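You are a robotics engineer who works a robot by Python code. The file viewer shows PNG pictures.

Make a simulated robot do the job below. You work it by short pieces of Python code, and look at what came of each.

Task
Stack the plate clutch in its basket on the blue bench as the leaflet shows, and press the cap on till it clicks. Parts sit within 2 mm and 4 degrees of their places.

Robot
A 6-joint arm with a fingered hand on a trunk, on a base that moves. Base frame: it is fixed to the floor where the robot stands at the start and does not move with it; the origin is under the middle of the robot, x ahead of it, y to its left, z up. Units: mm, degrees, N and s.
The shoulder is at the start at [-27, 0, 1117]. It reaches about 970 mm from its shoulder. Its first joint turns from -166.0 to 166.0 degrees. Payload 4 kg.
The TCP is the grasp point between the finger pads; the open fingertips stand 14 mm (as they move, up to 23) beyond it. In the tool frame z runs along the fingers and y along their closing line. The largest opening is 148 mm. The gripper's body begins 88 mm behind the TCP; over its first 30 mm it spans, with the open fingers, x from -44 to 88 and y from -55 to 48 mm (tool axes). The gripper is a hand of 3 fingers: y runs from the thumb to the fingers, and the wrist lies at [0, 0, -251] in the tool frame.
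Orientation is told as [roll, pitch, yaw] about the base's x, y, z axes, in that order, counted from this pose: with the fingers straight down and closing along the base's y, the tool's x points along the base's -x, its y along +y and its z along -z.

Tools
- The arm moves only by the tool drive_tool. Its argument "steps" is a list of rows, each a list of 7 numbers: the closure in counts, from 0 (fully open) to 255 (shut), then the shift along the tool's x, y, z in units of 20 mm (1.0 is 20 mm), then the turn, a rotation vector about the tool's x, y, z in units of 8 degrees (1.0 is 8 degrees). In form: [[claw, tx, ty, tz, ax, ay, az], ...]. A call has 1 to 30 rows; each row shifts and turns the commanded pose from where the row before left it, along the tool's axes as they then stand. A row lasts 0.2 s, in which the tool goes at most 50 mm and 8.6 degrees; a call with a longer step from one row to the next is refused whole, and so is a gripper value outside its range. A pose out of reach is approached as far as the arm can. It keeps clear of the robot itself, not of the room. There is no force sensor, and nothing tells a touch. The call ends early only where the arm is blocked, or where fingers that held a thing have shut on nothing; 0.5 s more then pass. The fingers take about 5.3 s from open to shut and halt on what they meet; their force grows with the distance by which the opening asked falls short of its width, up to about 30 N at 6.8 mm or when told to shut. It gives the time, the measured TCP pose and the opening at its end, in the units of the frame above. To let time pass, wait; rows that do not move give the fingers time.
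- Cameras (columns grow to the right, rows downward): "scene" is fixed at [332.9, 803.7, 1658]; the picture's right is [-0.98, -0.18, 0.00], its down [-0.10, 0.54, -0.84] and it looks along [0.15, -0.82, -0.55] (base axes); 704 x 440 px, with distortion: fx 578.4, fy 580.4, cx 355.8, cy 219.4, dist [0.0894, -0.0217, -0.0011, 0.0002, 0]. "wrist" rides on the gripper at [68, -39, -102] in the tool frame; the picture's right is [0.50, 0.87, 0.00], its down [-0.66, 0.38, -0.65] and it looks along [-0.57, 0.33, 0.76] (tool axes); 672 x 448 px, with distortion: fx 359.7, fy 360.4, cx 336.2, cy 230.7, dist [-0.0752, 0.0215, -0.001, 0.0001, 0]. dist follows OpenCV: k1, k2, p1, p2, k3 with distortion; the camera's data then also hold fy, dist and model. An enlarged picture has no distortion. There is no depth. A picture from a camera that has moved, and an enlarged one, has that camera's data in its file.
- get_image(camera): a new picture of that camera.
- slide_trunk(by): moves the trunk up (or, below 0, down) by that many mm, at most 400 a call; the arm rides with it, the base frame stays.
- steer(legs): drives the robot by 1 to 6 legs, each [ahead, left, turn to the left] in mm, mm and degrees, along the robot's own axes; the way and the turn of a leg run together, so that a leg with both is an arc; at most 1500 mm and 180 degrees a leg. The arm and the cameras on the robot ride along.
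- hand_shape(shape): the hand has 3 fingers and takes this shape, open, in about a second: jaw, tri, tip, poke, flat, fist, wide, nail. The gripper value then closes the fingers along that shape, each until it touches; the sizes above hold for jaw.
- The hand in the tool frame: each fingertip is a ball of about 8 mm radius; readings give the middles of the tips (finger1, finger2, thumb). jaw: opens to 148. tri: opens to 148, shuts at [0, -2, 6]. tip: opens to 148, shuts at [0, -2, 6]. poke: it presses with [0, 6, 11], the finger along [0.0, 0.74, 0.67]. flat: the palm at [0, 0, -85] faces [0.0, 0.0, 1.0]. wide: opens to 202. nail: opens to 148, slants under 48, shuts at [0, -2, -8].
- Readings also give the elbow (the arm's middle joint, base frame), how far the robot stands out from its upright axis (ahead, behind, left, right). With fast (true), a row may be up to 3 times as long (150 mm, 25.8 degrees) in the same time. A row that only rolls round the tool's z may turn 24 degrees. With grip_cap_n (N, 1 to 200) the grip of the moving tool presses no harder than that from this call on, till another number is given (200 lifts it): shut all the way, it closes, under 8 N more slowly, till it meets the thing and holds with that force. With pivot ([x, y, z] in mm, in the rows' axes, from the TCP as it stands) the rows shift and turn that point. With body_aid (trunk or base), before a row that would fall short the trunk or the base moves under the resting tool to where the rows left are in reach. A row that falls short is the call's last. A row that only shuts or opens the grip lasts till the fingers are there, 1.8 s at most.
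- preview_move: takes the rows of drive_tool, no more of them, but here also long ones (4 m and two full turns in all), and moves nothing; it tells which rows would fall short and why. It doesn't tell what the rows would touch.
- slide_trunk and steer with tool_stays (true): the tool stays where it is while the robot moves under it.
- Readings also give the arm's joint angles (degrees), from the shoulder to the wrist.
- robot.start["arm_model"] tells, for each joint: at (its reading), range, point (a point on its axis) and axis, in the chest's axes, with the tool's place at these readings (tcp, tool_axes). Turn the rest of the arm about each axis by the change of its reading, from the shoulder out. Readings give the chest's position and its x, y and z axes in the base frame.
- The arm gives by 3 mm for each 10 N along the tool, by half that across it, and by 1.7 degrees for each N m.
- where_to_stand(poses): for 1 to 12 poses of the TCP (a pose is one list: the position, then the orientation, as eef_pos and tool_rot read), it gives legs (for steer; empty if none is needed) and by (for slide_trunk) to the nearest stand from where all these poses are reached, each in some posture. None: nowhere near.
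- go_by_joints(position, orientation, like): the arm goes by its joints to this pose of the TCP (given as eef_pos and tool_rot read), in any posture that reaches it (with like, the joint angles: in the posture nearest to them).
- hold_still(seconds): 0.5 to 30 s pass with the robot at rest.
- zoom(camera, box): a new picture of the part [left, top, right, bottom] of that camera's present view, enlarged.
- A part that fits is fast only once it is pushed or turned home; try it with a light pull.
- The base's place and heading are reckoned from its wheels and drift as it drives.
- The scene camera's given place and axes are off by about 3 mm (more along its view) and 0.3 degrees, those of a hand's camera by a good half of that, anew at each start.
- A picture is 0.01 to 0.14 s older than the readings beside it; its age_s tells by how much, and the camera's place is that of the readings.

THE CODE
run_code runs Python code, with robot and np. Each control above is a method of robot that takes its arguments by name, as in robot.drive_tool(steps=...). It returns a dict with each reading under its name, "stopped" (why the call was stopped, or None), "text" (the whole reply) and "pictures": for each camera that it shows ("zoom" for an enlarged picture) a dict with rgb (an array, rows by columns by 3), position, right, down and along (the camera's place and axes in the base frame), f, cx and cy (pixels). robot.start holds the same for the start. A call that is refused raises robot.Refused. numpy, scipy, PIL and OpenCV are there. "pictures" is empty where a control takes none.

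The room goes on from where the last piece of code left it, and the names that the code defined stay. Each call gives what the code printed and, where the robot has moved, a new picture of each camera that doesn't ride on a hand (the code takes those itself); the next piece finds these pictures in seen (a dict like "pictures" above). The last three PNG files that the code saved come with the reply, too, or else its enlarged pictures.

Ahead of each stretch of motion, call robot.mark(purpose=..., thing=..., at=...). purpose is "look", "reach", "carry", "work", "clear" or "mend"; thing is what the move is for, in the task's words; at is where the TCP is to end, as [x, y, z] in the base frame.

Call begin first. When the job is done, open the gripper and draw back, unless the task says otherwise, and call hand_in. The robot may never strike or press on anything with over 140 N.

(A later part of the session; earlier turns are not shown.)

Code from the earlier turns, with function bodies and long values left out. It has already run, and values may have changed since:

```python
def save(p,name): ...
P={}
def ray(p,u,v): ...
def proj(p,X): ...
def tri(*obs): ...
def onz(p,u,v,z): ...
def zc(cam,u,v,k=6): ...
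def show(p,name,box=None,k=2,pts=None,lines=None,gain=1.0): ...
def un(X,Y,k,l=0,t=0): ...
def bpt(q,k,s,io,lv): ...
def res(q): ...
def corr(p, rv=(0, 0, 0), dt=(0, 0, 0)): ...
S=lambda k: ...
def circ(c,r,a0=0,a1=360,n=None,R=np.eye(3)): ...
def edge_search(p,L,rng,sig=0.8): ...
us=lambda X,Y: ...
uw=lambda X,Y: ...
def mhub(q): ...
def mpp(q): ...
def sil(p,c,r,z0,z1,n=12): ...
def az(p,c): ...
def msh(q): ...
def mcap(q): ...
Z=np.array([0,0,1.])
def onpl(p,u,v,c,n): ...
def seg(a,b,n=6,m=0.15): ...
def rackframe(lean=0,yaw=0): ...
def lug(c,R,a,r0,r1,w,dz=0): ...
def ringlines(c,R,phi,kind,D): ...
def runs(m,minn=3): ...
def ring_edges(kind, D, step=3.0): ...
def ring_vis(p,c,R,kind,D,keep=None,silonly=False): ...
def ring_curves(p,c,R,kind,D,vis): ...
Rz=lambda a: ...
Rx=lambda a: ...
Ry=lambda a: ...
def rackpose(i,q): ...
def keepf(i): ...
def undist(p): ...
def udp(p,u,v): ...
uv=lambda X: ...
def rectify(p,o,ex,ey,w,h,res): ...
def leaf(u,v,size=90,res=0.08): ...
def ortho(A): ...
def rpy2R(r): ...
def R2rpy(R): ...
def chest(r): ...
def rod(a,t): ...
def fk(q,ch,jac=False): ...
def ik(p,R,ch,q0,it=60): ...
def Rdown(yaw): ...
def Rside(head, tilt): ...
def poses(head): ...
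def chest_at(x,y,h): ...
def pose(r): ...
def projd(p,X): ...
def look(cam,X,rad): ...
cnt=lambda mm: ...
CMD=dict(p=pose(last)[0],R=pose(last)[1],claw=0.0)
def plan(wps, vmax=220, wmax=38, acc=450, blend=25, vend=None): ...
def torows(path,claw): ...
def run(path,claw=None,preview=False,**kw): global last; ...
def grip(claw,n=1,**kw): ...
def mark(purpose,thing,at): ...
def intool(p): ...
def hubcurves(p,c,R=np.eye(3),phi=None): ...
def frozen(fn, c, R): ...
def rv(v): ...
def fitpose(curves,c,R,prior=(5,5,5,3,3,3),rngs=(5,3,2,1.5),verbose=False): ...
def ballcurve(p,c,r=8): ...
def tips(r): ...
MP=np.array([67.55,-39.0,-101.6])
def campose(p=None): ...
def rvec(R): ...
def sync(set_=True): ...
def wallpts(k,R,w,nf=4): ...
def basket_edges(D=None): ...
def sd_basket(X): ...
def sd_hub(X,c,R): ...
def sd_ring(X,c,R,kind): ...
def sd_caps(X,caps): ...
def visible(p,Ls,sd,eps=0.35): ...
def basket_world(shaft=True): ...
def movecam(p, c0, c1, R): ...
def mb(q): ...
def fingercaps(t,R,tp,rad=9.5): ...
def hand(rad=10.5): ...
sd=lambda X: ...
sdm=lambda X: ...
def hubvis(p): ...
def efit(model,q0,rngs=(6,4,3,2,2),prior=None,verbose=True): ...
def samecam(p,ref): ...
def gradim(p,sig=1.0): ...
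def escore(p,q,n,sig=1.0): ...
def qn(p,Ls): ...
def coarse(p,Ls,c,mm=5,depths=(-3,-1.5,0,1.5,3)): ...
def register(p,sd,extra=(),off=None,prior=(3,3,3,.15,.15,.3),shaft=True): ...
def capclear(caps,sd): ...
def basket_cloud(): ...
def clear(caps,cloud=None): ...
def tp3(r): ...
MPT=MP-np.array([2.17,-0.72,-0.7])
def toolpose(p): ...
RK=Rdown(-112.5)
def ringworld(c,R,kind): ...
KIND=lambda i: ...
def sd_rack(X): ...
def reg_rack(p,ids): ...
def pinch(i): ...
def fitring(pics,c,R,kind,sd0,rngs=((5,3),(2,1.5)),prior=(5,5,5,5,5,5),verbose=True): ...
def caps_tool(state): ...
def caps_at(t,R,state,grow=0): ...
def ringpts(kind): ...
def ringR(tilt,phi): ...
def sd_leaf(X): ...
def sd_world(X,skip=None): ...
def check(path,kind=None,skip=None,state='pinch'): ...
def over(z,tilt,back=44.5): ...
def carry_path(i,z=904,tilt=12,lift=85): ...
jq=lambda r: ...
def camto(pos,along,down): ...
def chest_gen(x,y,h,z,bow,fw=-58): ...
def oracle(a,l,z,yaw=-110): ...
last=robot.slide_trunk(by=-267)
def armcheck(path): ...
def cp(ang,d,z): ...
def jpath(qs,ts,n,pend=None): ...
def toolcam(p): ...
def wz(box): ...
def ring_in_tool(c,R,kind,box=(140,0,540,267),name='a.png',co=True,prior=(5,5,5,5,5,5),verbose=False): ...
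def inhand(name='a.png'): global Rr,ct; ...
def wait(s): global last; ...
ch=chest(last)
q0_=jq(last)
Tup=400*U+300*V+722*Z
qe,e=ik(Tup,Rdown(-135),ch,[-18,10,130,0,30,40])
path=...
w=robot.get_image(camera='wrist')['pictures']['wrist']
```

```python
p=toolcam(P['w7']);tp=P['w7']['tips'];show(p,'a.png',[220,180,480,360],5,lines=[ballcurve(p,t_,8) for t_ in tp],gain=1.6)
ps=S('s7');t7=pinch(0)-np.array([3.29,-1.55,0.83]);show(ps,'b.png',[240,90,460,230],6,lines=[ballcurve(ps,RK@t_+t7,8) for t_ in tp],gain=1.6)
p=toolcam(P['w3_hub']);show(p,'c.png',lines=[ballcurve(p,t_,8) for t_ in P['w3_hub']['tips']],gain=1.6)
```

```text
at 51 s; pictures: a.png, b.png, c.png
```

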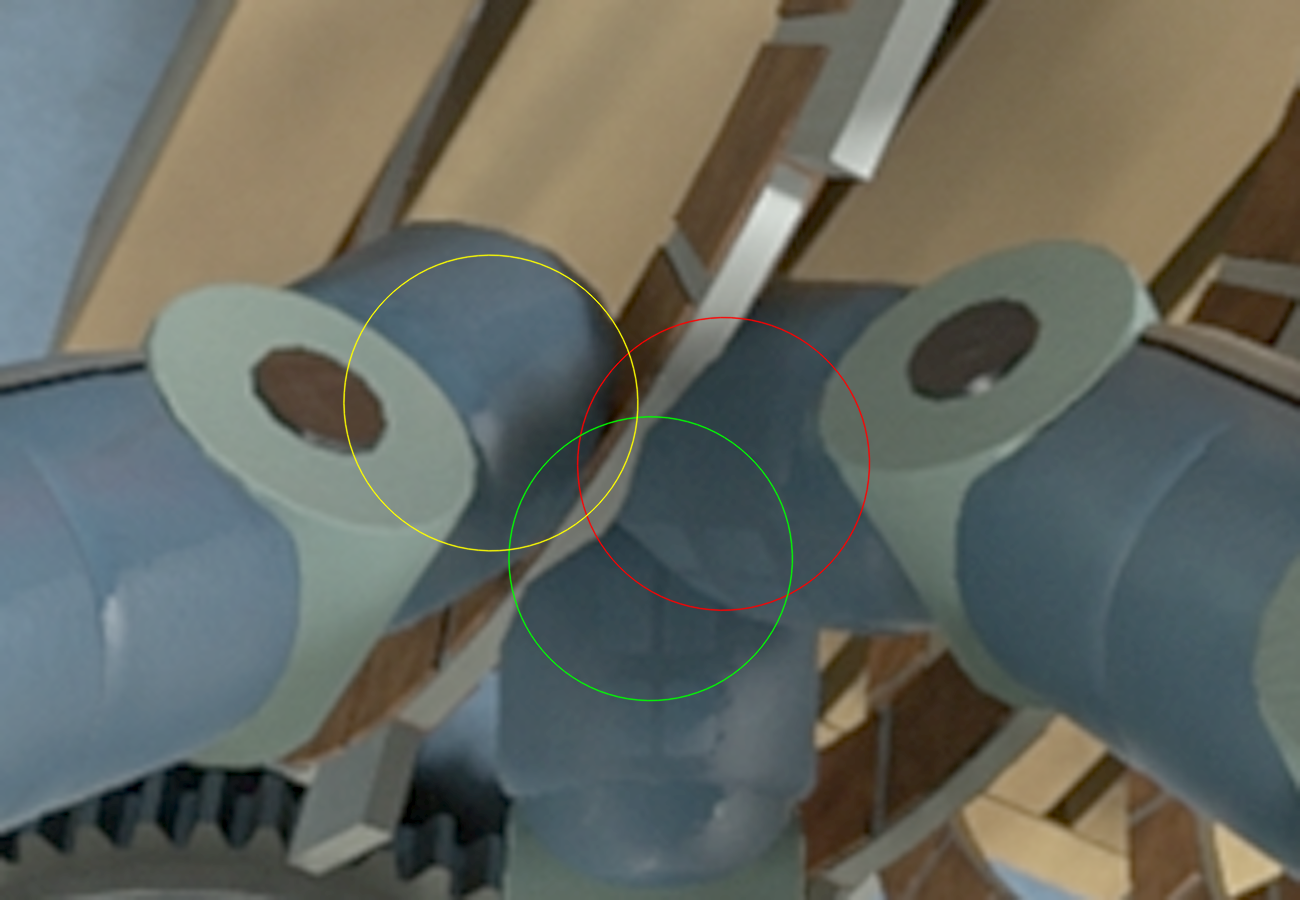

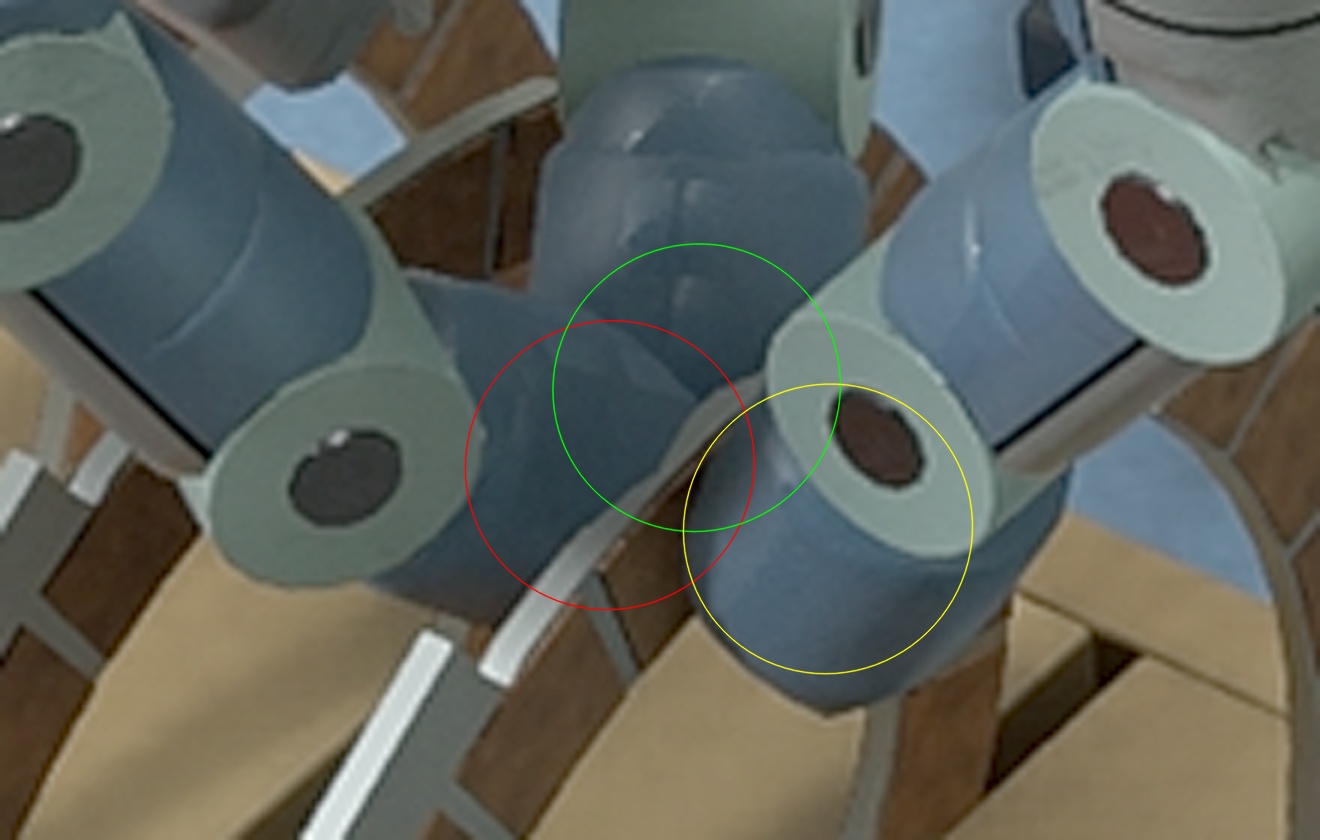

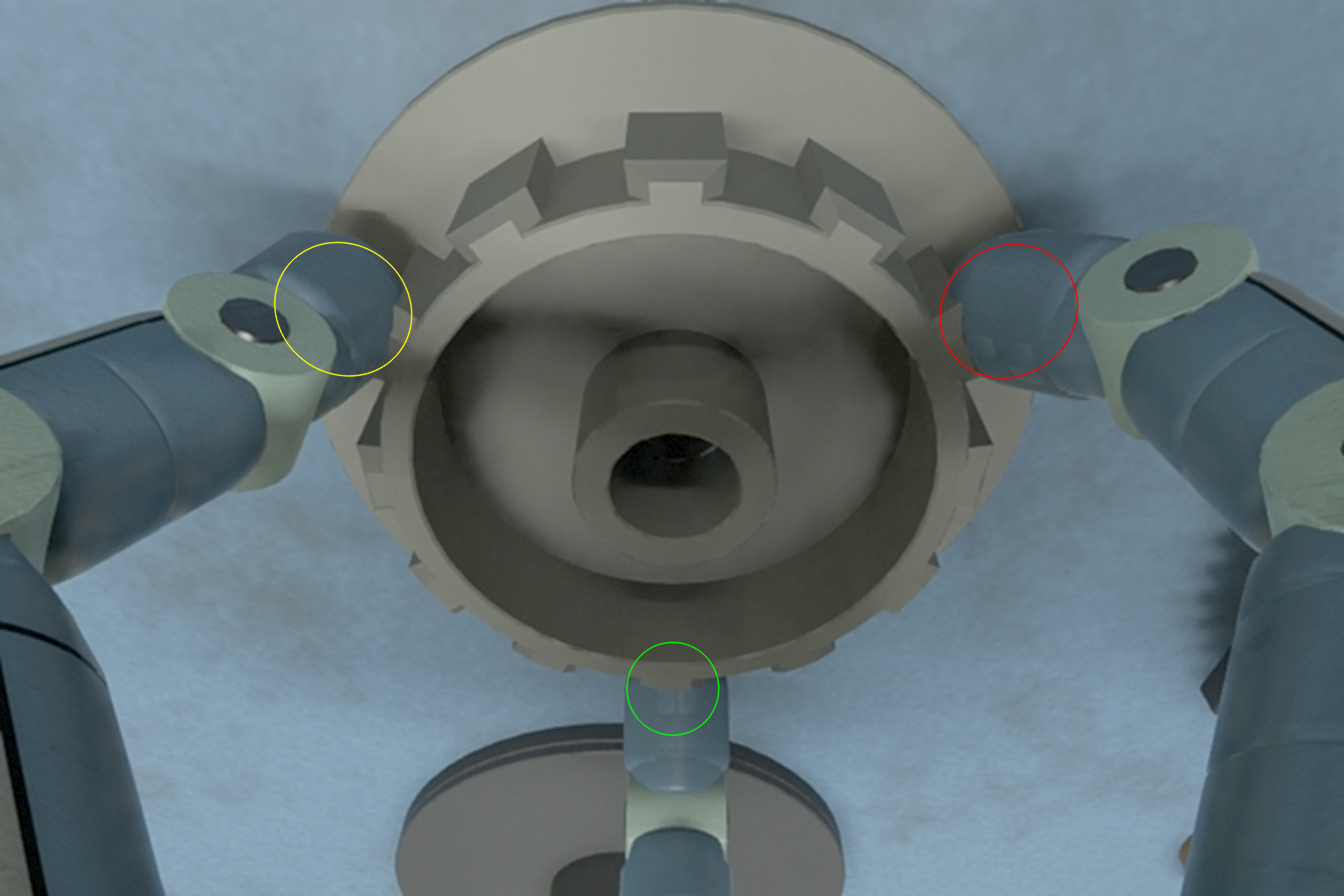

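```python
mark('mend','fallen friction plate',[460,40,5])
last=robot.hand_shape(shape='nail');print(last['text']);CMD['claw']=0.;sync()
w=robot.get_image(camera='wrist')['pictures']['wrist'];show(w,'b.png',gain=1.3)
tabs=[onz(w,*udp(w,*uw(*q)),3) for q in((393,136),(779,100),(781,298),(447,322),(624,394))];c=(tabs[0]+tabs[2]+tabs[1]+tabs[3])/4;d=tabs[0]-c;ph=np.degrees(np.arctan2(d[1],d[0]));c[2]=1.5
t,Rt=campose(w);ct,Rr=ring_in_tool(Rt.T@(c-t)+MPT-MP,Rt.T@Rz(ph),'f',box=(130,0,470,227),verbose=True)
t,Rt=CMD['p'],CMD['R'];FC=t+Rt@ct;FR=Rt@Rr;print(FC,uv(FC),np.degrees(np.arctan2(FR[1,0],FR[0,0])),FR[:2,2]*57.3)
```

```text
time_s: 52.4
eef_pos: [472.4, 32.8, 94.7]
tool_rot: [-0.9, 0.0, -153.7]
opening: 138.8
shape: nail
fingertips: [[65.8, 37.4, 8.6], [-66.1, 38.2, 8.3], [-0.2, -77.8, 6.6]]
joint angles: [-3.8, 94.9, 0.0, 77.5, 1.8, -6.0, 59.0]
elbow: [474.2, 25.4, 690.7]
trunk travel left (down, up): [0.0, 317.0]
robot x, y, heading: [146.8, 36.7, -6.6]
stands out: [411.0, 307.0, 360.0, 260.0]
chest position: [104.6, 41.7, 858.5]
chest axes: [[0.9638, -0.1114, -0.2422], [0.1148, 0.9934, 0.0], [0.2406, -0.0278, 0.9702]]
cam-based pose [471.68  31.72  94.59] vs cmd [-0.72 -1.08 -0.11] [-0.08  0.15 -0.04] vs reading [-0.72 -1.08 -0.11] [-0.04  0.06  0.06]
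fit [-0.01 -0.    0.14  0.03  0.2   0.03] sd [0.04 0.03 0.12 0.15 0.14 0.06] n 409 med 0.50 inl 0.74
[450.93  41.74   1.63] [401. 211.   2.] 120.92096366676678 [-0.47 -0.41]
at 53 s; pictures: scene, b.png, a.png
```

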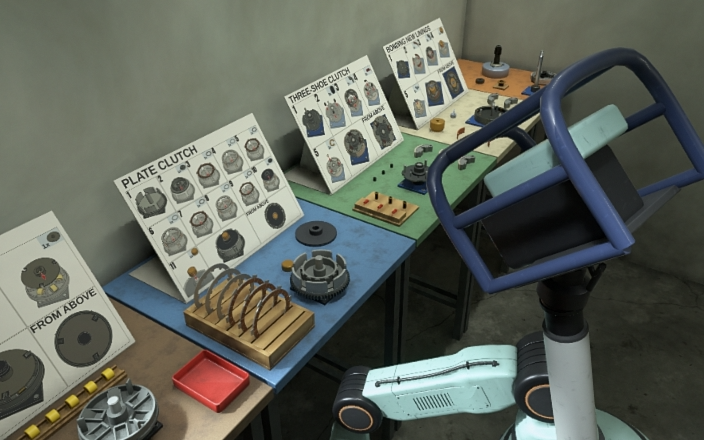

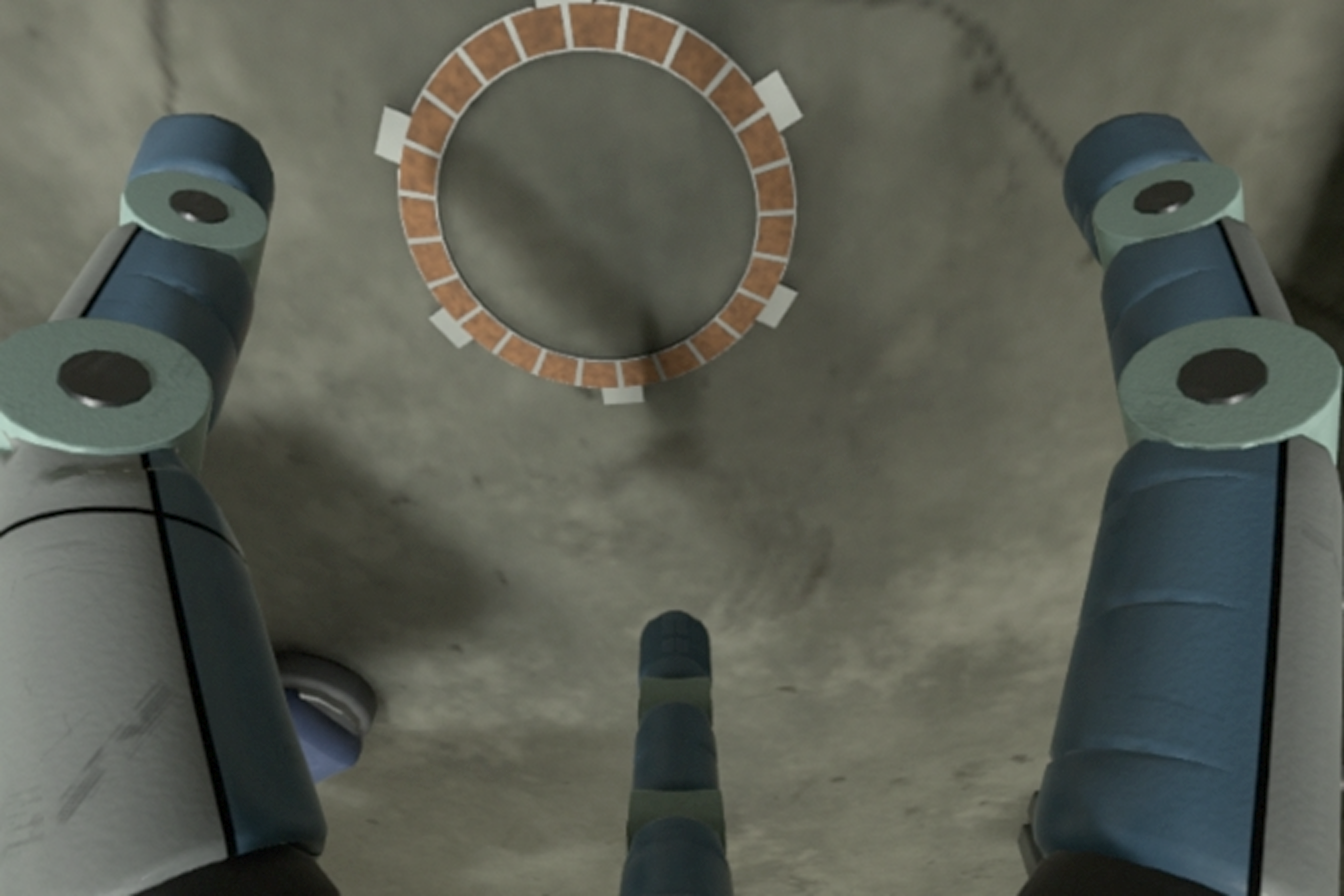

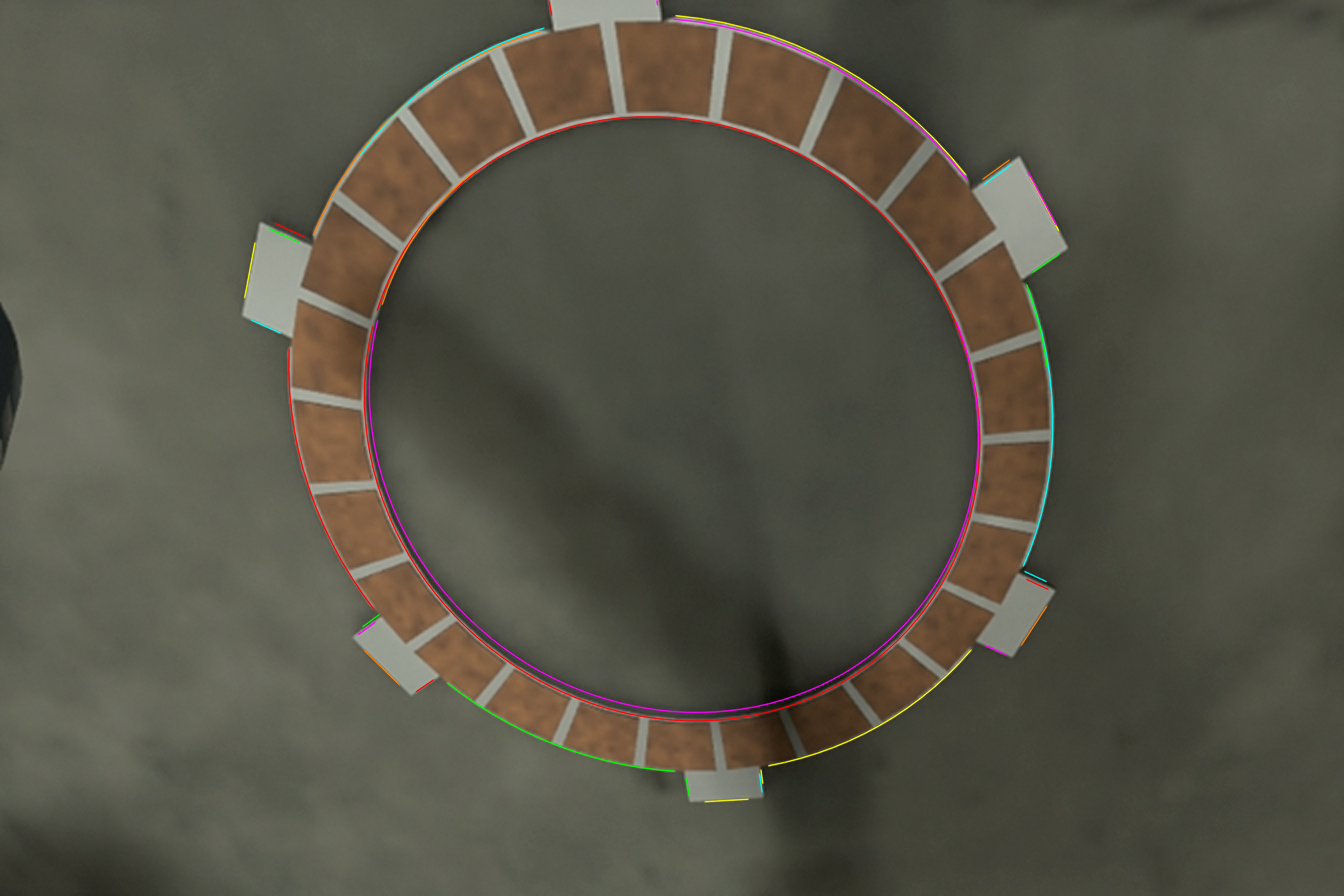

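```python
for an in(60.92,300.92):
    e=Rz(an)[:,0];T=FC+49*e;R=Rdown(an+90);print(an,uv(T))
    mid=Rdown(-153.7+(92 if an>100 else -27))
    path=plan([(np.r_[T[:2],80],mid),(np.r_[T[:2],40],R),(np.r_[T[:2],-1],R,60)]);run(path,preview=True)
    q=jq(last)
    for a,B in path: q,e_=ik(a,B,ch,q,200);o=q.round(0);print(o,end=' ') if a[2]<60 else None
    print()
```

```text
60.92 [406. 260.   2.]
13 would fall short: row 4, 5, 6, 7, 8, 9, 10, 11, 12, 13 (row 4: the arm would meet the robot's body; short by 16.0 mm and 7.0 degrees; no clear posture reaches the last pose from here; with body_aid the robot looks for a place from which the rows are in reach)
fingertips at the last pose, as now bent (base frame): [[518.0, 15.0, -8.0], [395.0, 83.0, -8.0], [516.0, 156.0, -7.0]]
[-11. 102.  67.  46.  -4.  65.] [-11. 104.  64.  62.  -3.  56.] [-10. 106.  61.  85.  -3.  36.] [-10. 108.  58. 109.  -3.  13.] [-10. 110.  54. 133.  -3. -11.] [-10. 112.  49. 150.  -5. -28.] [-10. 115.  46. 157.  -6. -35.] 
300.92 [440. 182.   2.]
30 would fall short: row 5, 6, 7, 8, 9, 10, 11, 12, 13, 14, 15, 16, 17, 18, 19, 20, 21, 22, 23, 24, 25, 26, 27, 28, 30 (row 5: the arm would meet the robot's body; short by 3.0 mm and 8.0 degrees; no clear posture reaches the last pose from here; with body_aid the robot looks for a place from which the rows are in reach)
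fingertips at the last pose, as now bent (base frame): [[397.0, -2.0, -8.0], [517.0, 70.0, -8.0], [519.0, -71.0, -7.0]]
[ -0. 101.  67.   0.  -2. -85.] [ -0. 102.  66.   1.  -2. -93.] [  -0.  103.   65.    1.   -2. -101.] [  -0.  103.   64.    1.   -1. -108.] [  -0.  104.   63.    1.   -1. -116.] [  -0.  105.   62.    2.   -1. -124.] [  -0.  106.   60.   -6.    0. -120.] [  -0.  107.   58.   -3.    1. -124.] [  -0.  109.   54.   -1.    3. -126.] [  -0.  112.   49.   -0.    5. -127.] [  -0.  114.   46.   -0.    6. -127.]
at 53 s; pictures: scene
```

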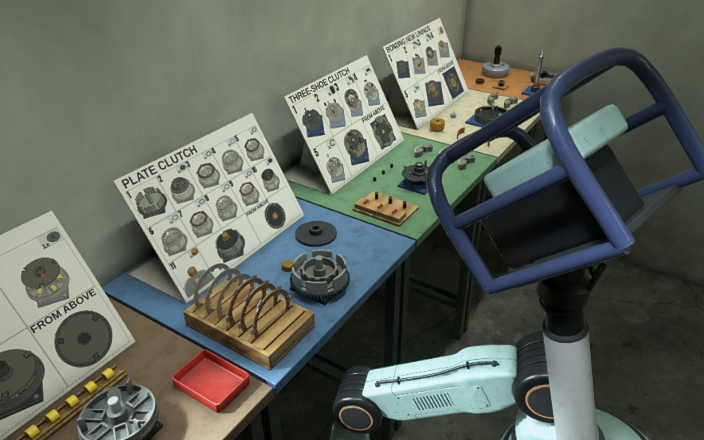

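```python
grip(cnt(30),3);print(last['text'])
show(wz([150,80,520,327]),'a.png',gain=1.4)
```

```text
rows 3 t 55.3 pos [472.4  32.8  94.7] err [0.36 0.54 0.06] rot err [ 0.02 -0.03 -0.03] open 30.9 [[19.2, 12.2, -8.0], [-20.3, 10.2, -8.1], [0.5, -23.2, -8.0]]
time_s: 55.3
eef_pos: [472.4, 32.8, 94.7]
tool_rot: [-0.9, 0.0, -153.7]
opening: 30.9
shape: nail
fingertips: [[19.2, 12.2, -8.0], [-20.3, 10.2, -8.1], [0.5, -23.2, -8.0]]
joint angles: [-3.8, 94.9, 0.0, 77.5, 1.8, -6.0, 59.0]
elbow: [474.2, 25.4, 690.7]
joints allow a turn about the tool's z of: [120.0, -230.0]
trunk travel left (down, up): [0.0, 317.0]
robot x, y, heading: [146.8, 36.7, -6.6]
stands out: [407.0, 307.0, 360.0, 260.0]
chest position: [104.6, 41.7, 858.5]
chest axes: [[0.9638, -0.1114, -0.2422], [0.1148, 0.9934, 0.0], [0.2406, -0.0278, 0.9702]]
at 55 s; pictures: scene, a.png
```

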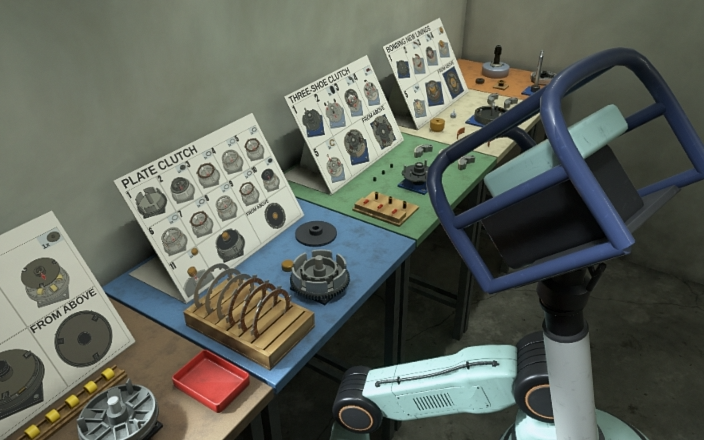

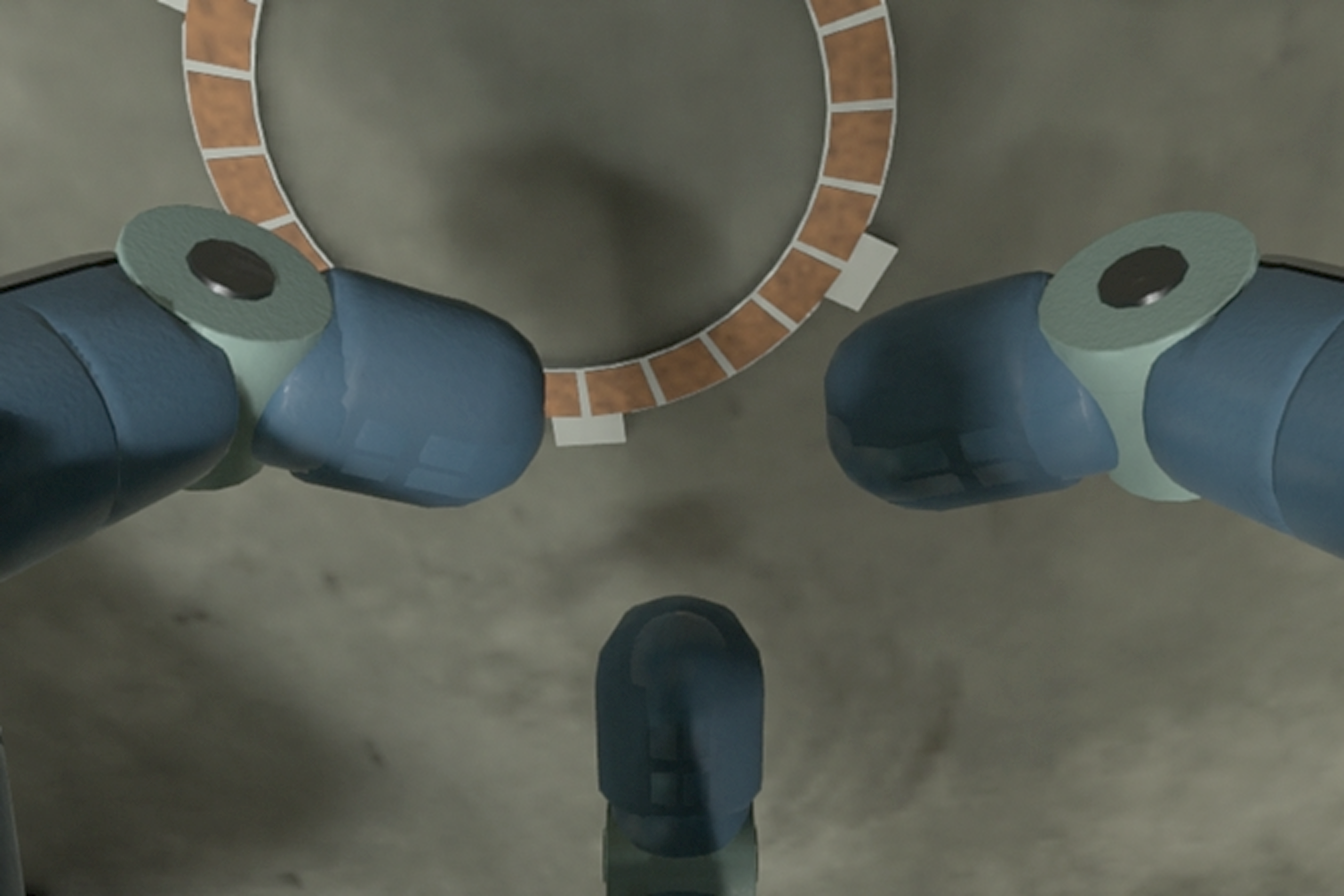

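```python
for an in(60.92,300.92):
    e=Rz(an)[:,0];T=FC+47*e;R=Rdown(an+90);print(an,uv(T))
    mid=Rdown(-153.7+(92 if an>100 else -27))
    path=plan([(np.r_[T[:2],80],mid),(np.r_[T[:2],40],R),(np.r_[T[:2],-1],R,60)]);run(path,preview=True)
e=Rz(0.92)[:,0];T=FC+47*e
for yaw in(-269.08,90.92):
    R=Rdown(yaw);path=plan([(np.r_[T[:2],80],Rdown((yaw-153.7)/2)),(np.r_[T[:2],40],R),(np.r_[T[:2],-1],R,90)],wmax=42)[::-2][::-1];run(path,preview=True)
print(ik(np.r_[T[:2],-1],R,ch,[-5,115,40,0,10,170],200))
```

```text
60.92 [406. 258.   2.]
13 would fall short: row 8, 9, 10, 11, 12, 13 (row 8: the arm would meet the robot's body; short by 6.0 mm and 4.0 degrees; no clear posture reaches the last pose from here; with body_aid the robot looks for a place from which the rows are in reach)
fingertips at the last pose, as now bent (base frame): [[486.0, 62.0, 7.0], [452.0, 83.0, 7.0], [486.0, 103.0, 7.0]]
300.92 [438. 183.   2.]
30 would fall short: row 24, 25, 26, 27, 28, 29, 30 (row 24: the arm would meet the robot's body; short by 3.0 mm and 8.0 degrees; no clear posture reaches the last pose from here; with body_aid the robot looks for a place from which the rows are in reach)
fingertips at the last pose, as now bent (base frame): [[453.0, 2.0, 7.0], [488.0, 21.0, 7.0], [488.0, -18.0, 7.0]]
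9 every row is in reach
fingertips at the last pose, as now bent (base frame): [[487.0, 22.0, 7.0], [488.0, 62.0, 7.0], [522.0, 43.0, 7.0]]
17 would fall short: row 13, 14 (row 13: joint 6 at its end (1 is at the shoulder); short by 4.0 mm and 8.0 degrees; another posture of the arm reaches the last pose; with body_aid the robot looks for a place from which the rows are in reach)
fingertips at the last pose, as now bent (base frame): [[487.0, 22.0, 7.0], [488.0, 62.0, 7.0], [522.0, 43.0, 7.0]]
(array([ -5.29, 115.89,  39.5 ,  -6.93,  10.72, 184.43]), np.float64(0.010014663741791325))
at 55 s; pictures: scene
```

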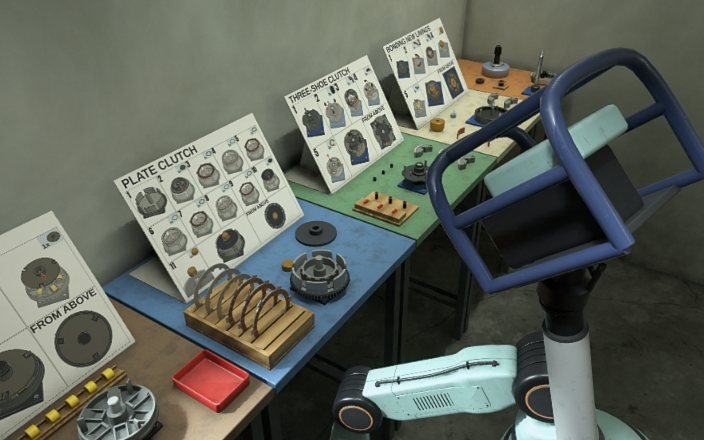

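```python
e=Rz(0.92)[:,0];T=FC+51.8*e;R=Rdown(-89.08)
path=plan([(np.r_[T[:2],80],Rdown(-125)),(np.r_[T[:2],30],R),(np.r_[T[:2],-2],R,60)]);run(path,preview=True)
q=jq(last)
for a,B in path: q,e_=ik(a,B,ch,q,200);print(a.round(0),q.round(0))
```

```text
14 every row is in reach
fingertips at the last pose, as now bent (base frame): [[515.0, 63.0, 6.0], [515.0, 23.0, 6.0], [481.0, 42.0, 6.0]]
[474.  33.  94.] [-4. 95. 77.  2. -6. 57.]
[478.  34.  92.] [-4. 96. 76.  5. -5. 51.]
[486.  37.  88.] [-5. 96. 74. 11. -4. 38.]
[493.  39.  85.] [-5. 97. 71. 25. -2. 17.]
[501.  42.  81.] [ -5.  98.  69.  60.  -1. -25.]
[503.  43.  72.] [ -5.  99.  66. 105.  -1. -76.]
[503.  43.  62.] [  -5.  101.   63.  136.   -2. -115.]
[503.  43.  52.] [  -5.  103.   60.  152.   -3. -139.]
[503.  43.  42.] [  -5.  105.   57.  161.   -4. -154.]
[503.  43.  33.] [  -5.  107.   54.  165.   -5. -165.]
[503.  43.  24.] [  -5.  109.   50.  169.   -7. -170.]
[503.  43.  16.] [  -5.  111.   47.  171.   -8. -173.]
[503.  43.   6.] [  -5.  114.   42.  173.  -10. -175.]
[503.  43.  -2.] [  -5.  117.   37.  174.  -12. -176.]
at 55 s; pictures: scene
```

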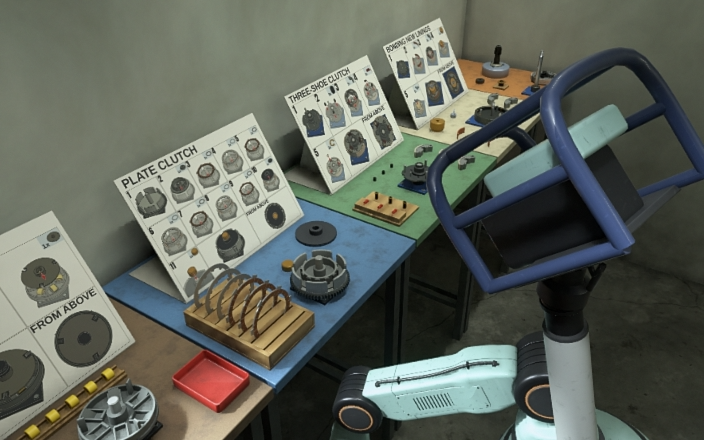

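```python
qe,e_=ik(np.r_[T[:2],18],R,ch,[-5,110,48,-8,7,5],200);print(qe,e_)
path=jpath([jq(last),qe],[0,1],11);run(path,preview=True);run(path,cnt(24));print(last['joint angles']);sync(False)
t,Rt=CMD['p'],CMD['R'];ct,Rr=Rt.T@(FC-t),Rt.T@Rz(0.92)
def nailcaps(tp,rad=11):
    o=[]
    for i,a in enumerate((30,150,270)):
        e=Rz(a)[:,0];J3=tp[i]+17.5*e-13*Z;J2=J3+22*e-26*Z;o+=[(38*e-84*Z,J2,rad+3),(J2,J3,rad+3),(J3,tp[i],rad)]
    return o
def inhand(name='a.png',box=(222,60,672,360),co=True):
    global ct,Rr
    p=wz(box);caps=nailcaps(np.array(last['fingertips']));sd0=lambda X:sd_caps(X,caps)
    if co: ct=ct+coarse(p,[L for _,L in visible(p,ringworld(ct,Rr,'f'),lambda X:np.minimum(sd0(X),sd_ring(X,ct,Rr,'f')),.15)],ct)
    ct,Rr,cv=fitring([p],ct,Rr,'f',sd0,verbose=True);show(p,name,lines=[L for _,L in cv],gain=1.3)
    print('plate in tool',ct,'normal',Rr[:2,2]*57.3,'phase',np.degrees(np.arctan2(Rr[1,0],Rr[0,0])).round(2),'grip pt',ct+51.8*Rr[:,0])
inhand()
```

```text
[ -5.38 110.92  47.47  -9.72   7.75   7.34] 0.0015920887268559042
11 every row is in reach
fingertips at the last pose, as now bent (base frame): [[515.0, 63.0, 26.0], [515.0, 23.0, 26.0], [481.0, 42.0, 26.0]]
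rows 11 t 57.8 pos [503.1  42.   19.6] err [ 0.37 -0.57  1.6 ] rot err [-0.1   0.1   0.28] open 23.6 [[16.7, 10.0, -8.3], [-16.9, 9.5, -8.3], [-0.3, -19.8, -8.4]]
[-5.4, 110.7, 0.0, 47.8, -10.2, 7.9, 7.7]
cam-based pose [502.17  43.06  18.91] vs cmd [-0.55  0.49  0.91] [-0.09  0.13  0.18] vs reading [-0.93  1.06 -0.69] [ 0.02  0.03 -0.1 ]
fit [-0.07  0.06  0.19 -0.07  0.01  0.05] sd [0.27 0.2  0.94 0.98 0.46 0.18] n 84 med 0.25 inl 0.92
plate in tool [  0.92 -51.41  15.83] normal [-1.29 -1.34] phase 89.64 grip pt [ 1.25  0.38 14.61]
at 58 s; pictures: scene, a.png
```

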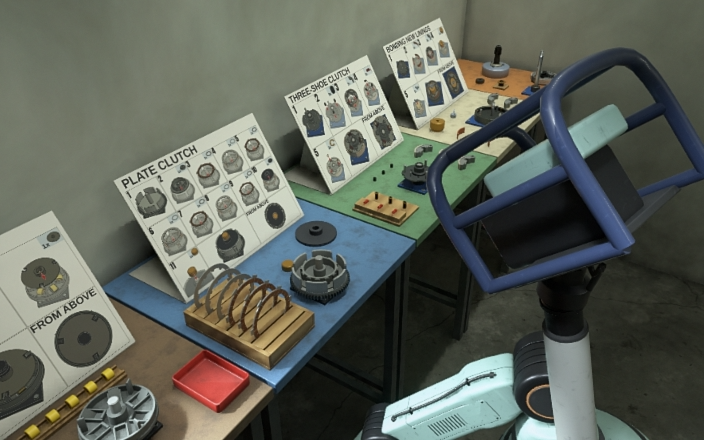

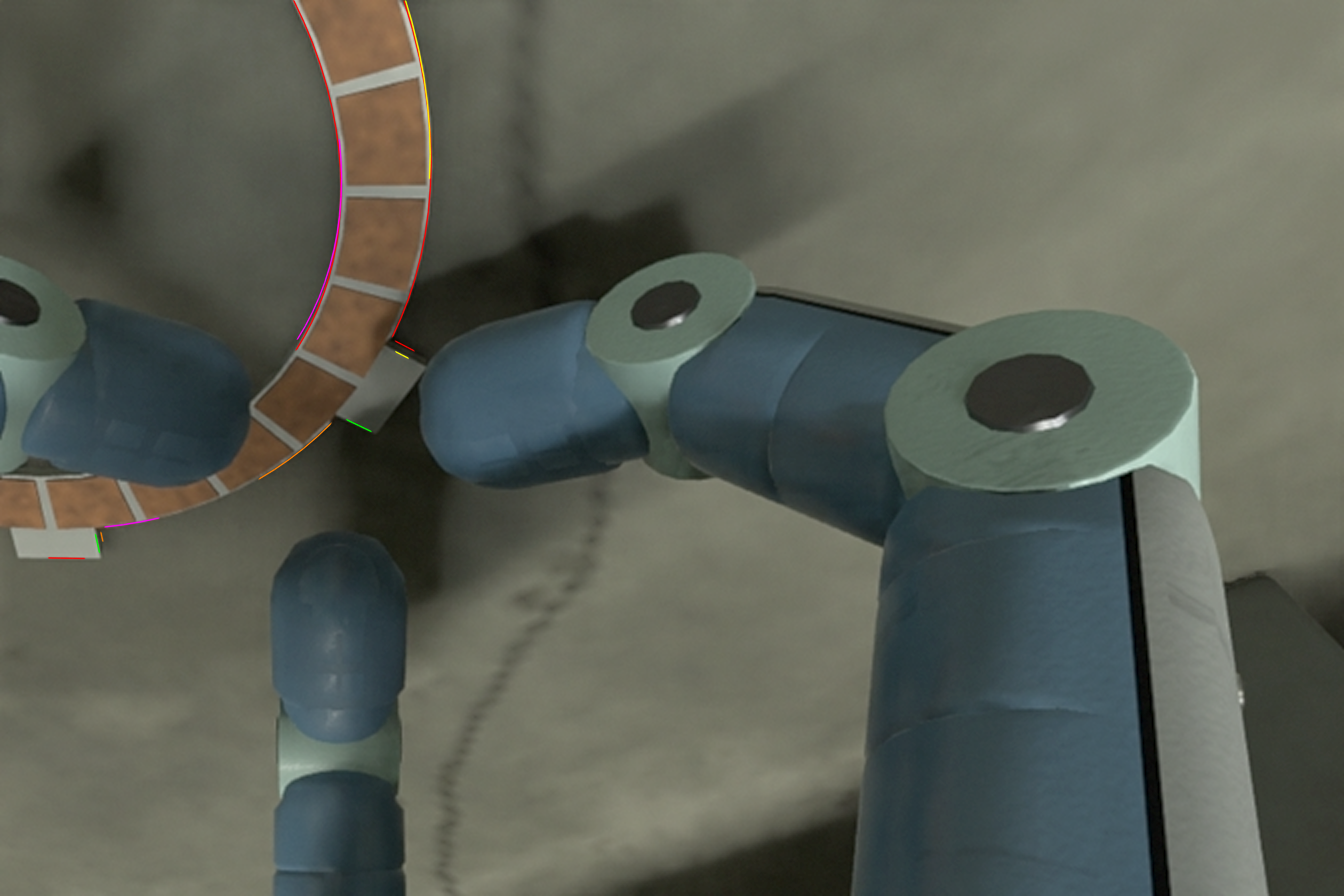

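```python
BX=(0,0,420,280);inhand(box=BX)
g=ct+51.8*Rr[:,0];T=CMD['p']+CMD['R']@[g[0],g[1],g[2]+1.5+0.2];print(T)
run(plan([(T+5*Z,CMD['R'],40),(T,CMD['R'],15)],blend=2));print(last['joint angles']);ct=ct-[g[0],g[1],g[2]+0.8];inhand('b.png',BX)
```

```text
fit [-0.   -0.01  0.01  0.06 -0.11 -0.01] sd [0.04 0.03 0.09 0.1  0.14 0.05] n 200 med 0.33 inl 0.78
plate in tool [  0.32 -50.97  16.35] normal [-0.87 -0.25] phase 90.1 grip pt [ 0.22  0.83 16.12]
[503.55  42.81   0.18]
rows 4 t 59.1 pos [504.6  41.9   1.1] err [ 1.05 -0.91  0.92] rot err [-0.1   0.1  -0.02] open 23.6 [[16.7, 10.0, -8.3], [-16.9, 9.5, -8.3], [-0.3, -19.8, -8.4]]
[-5.4, 116.0, 0.0, 38.0, -6.6, 12.2, 4.2]
fit [-0.01  0.02 -0.03  0.02  0.   -0.03] sd [0.04 0.04 0.07 0.09 0.11 0.06] n 188 med 0.44 inl 0.72
plate in tool [ -0.29 -52.96  -1.7 ] normal [-0.78 -0.03] phase 90.07 grip pt [-0.35 -1.16 -1.72]
at 59 s; pictures: scene, a.png, b.png
```

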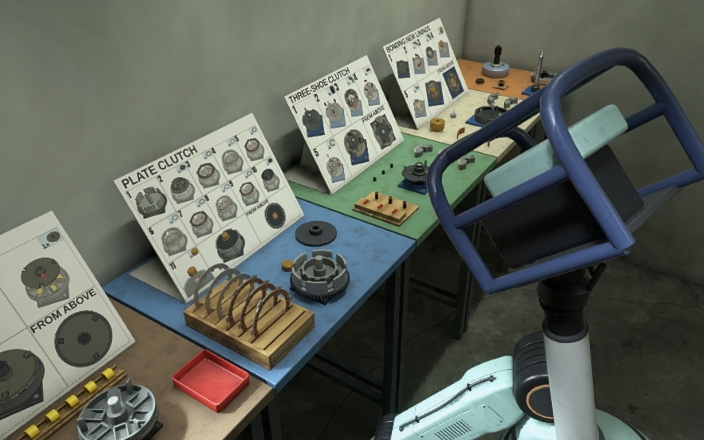

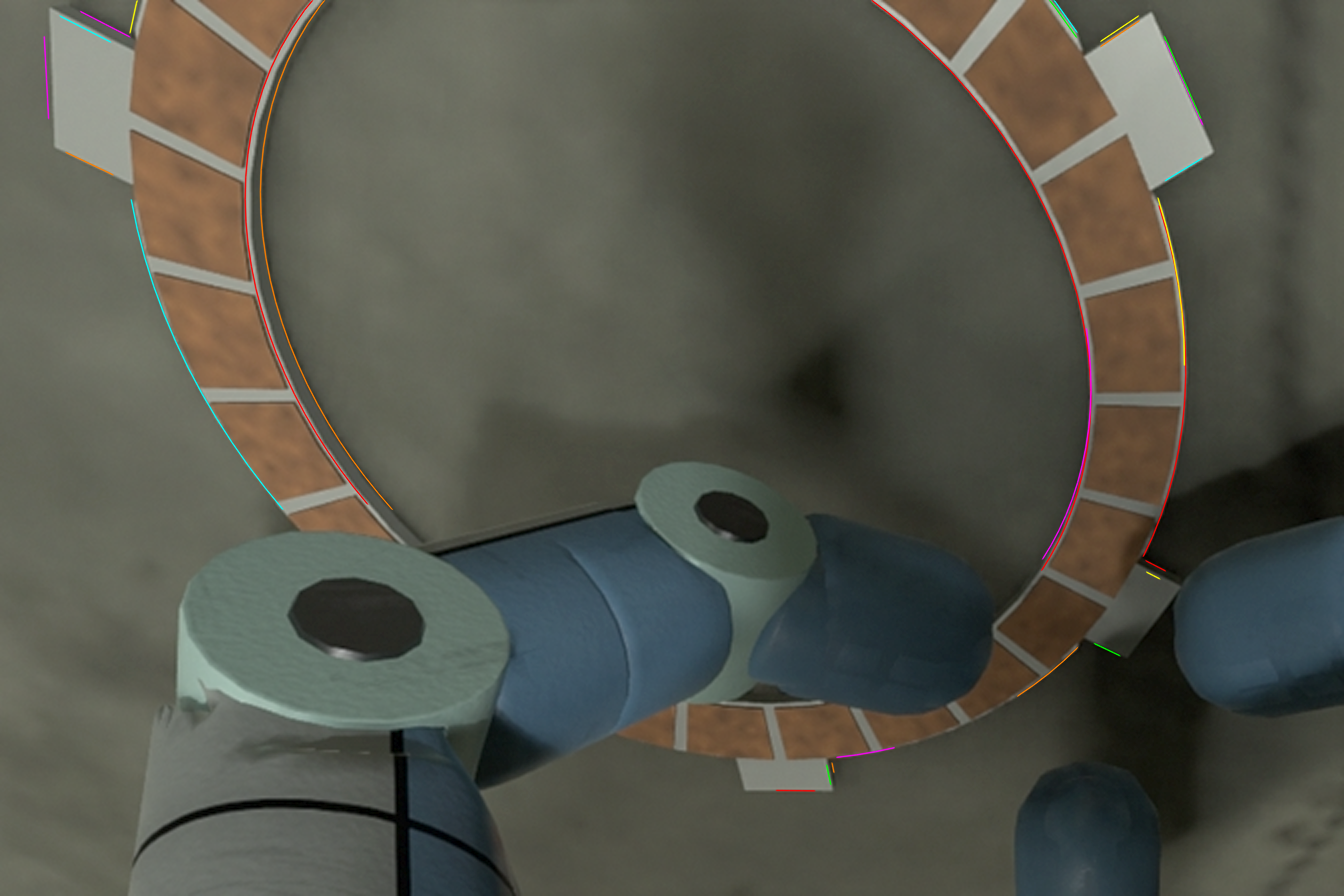

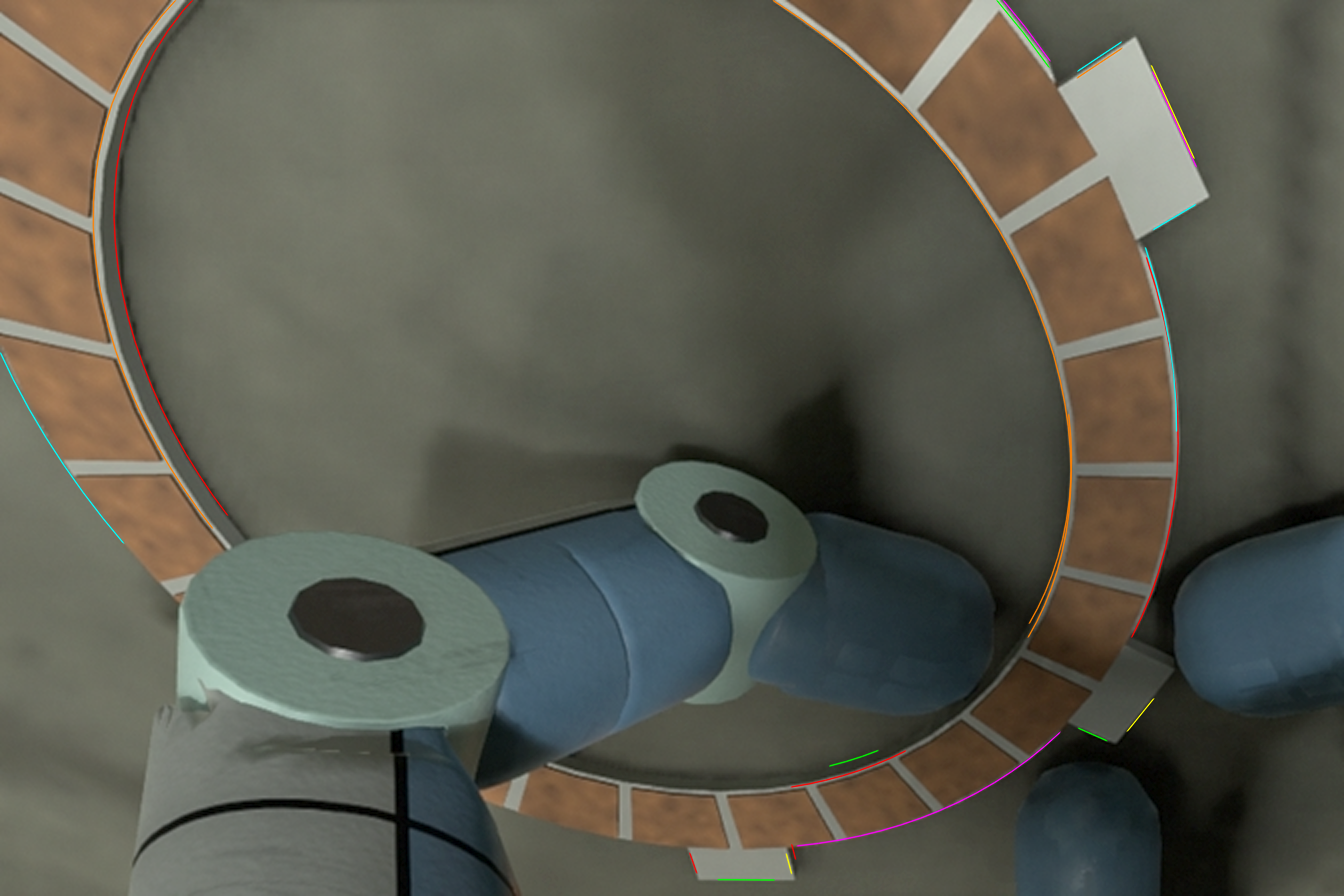

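```python
run([(CMD['p']+CMD['R']@[-0.3,-0.8,1.7],CMD['R'])]);print(last['joint angles']);inhand('b.png',BX)
```

```text
rows 1 t 59.5 pos [504.7  41.8   0.7] err [ 1.95 -0.7   2.22] rot err [-0.1   0.1  -0.02] open 23.6 [[16.7, 10.0, -8.3], [-16.9, 9.5, -8.3], [-0.3, -19.8, -8.4]]
[-5.4, 116.2, 0.0, 37.8, -6.5, 12.3, 4.1]
fit [ 0.03 -0.02  0.04 -0.14  0.11  0.01] sd [0.04 0.04 0.06 0.09 0.11 0.06] n 193 med 0.31 inl 0.84
plate in tool [ -0.4  -52.67  -1.7 ] normal [-0.35 -0.02] phase 90.13 grip pt [-0.51 -0.87 -1.71]
at 59 s; pictures: scene, b.png
```

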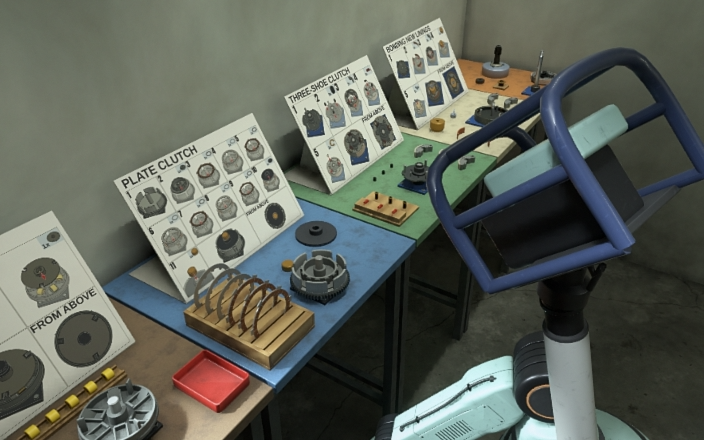

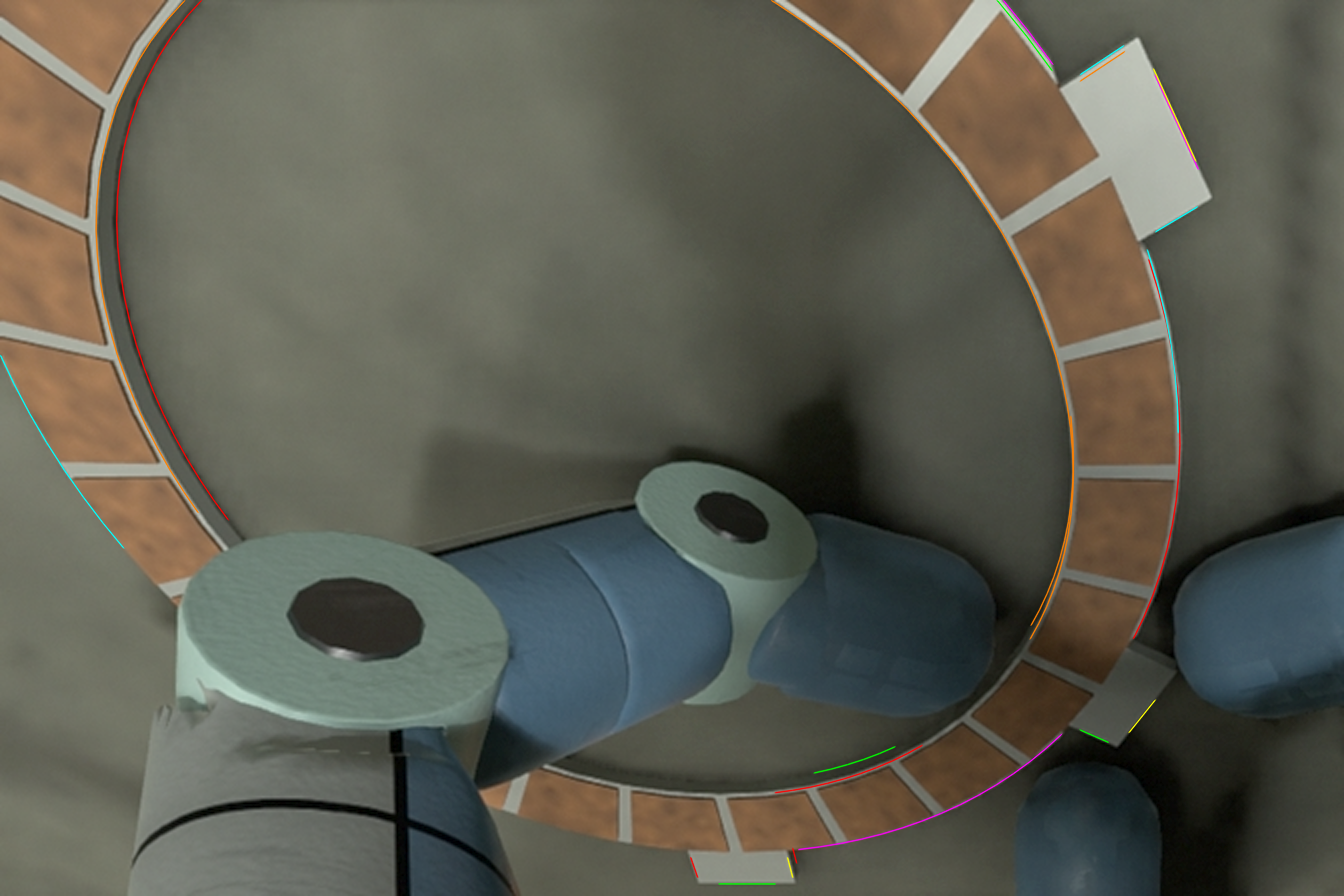

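```python
BX=(0,0,450,300)
grip(255,1,grip_cap_n=5);inhand('a.png',BX)
run([(CMD['p']+8*k*Z,CMD['R']) for k in(1,2)]);inhand('b.png',BX)
```

```text
rows 1 t 60.5 pos [504.5  41.5   0.6] err [ 1.75 -1.    2.12] rot err [-0.1  -0.   -0.02] open 12.0 [[13.3, 7.1, -7.8], [-12.3, 7.2, -7.9], [0.2, -14.1, -8.1]]
fit [ 0.04 -0.03 -0.01 -0.17  0.09  0.02] sd [0.04 0.04 0.08 0.11 0.11 0.06] n 169 med 0.26 inl 0.85
plate in tool [ -0.5  -53.05  -1.74] normal [-0.39 -0.02] phase 89.58 grip pt [-0.12 -1.25 -1.77]
rows 2 t 61.3 pos [504.8  43.2  14.5] err [2.05 0.7  0.02] rot err [-0.1  -0.    0.08] open 12.1 [[13.3, 7.1, -7.8], [-12.3, 7.2, -7.9], [0.2, -14.1, -8.1]]
fit [-0.01  0.02 -0.01  0.03 -0.01 -0.02] sd [0.04 0.04 0.09 0.12 0.12 0.06] n 170 med 0.38 inl 0.75
plate in tool [ -0.71 -53.32  -1.62] normal [-0.28 -0.07] phase 89.35 grip pt [-0.12 -1.52 -1.69]
at 61 s; pictures: scene, a.png, b.png
```

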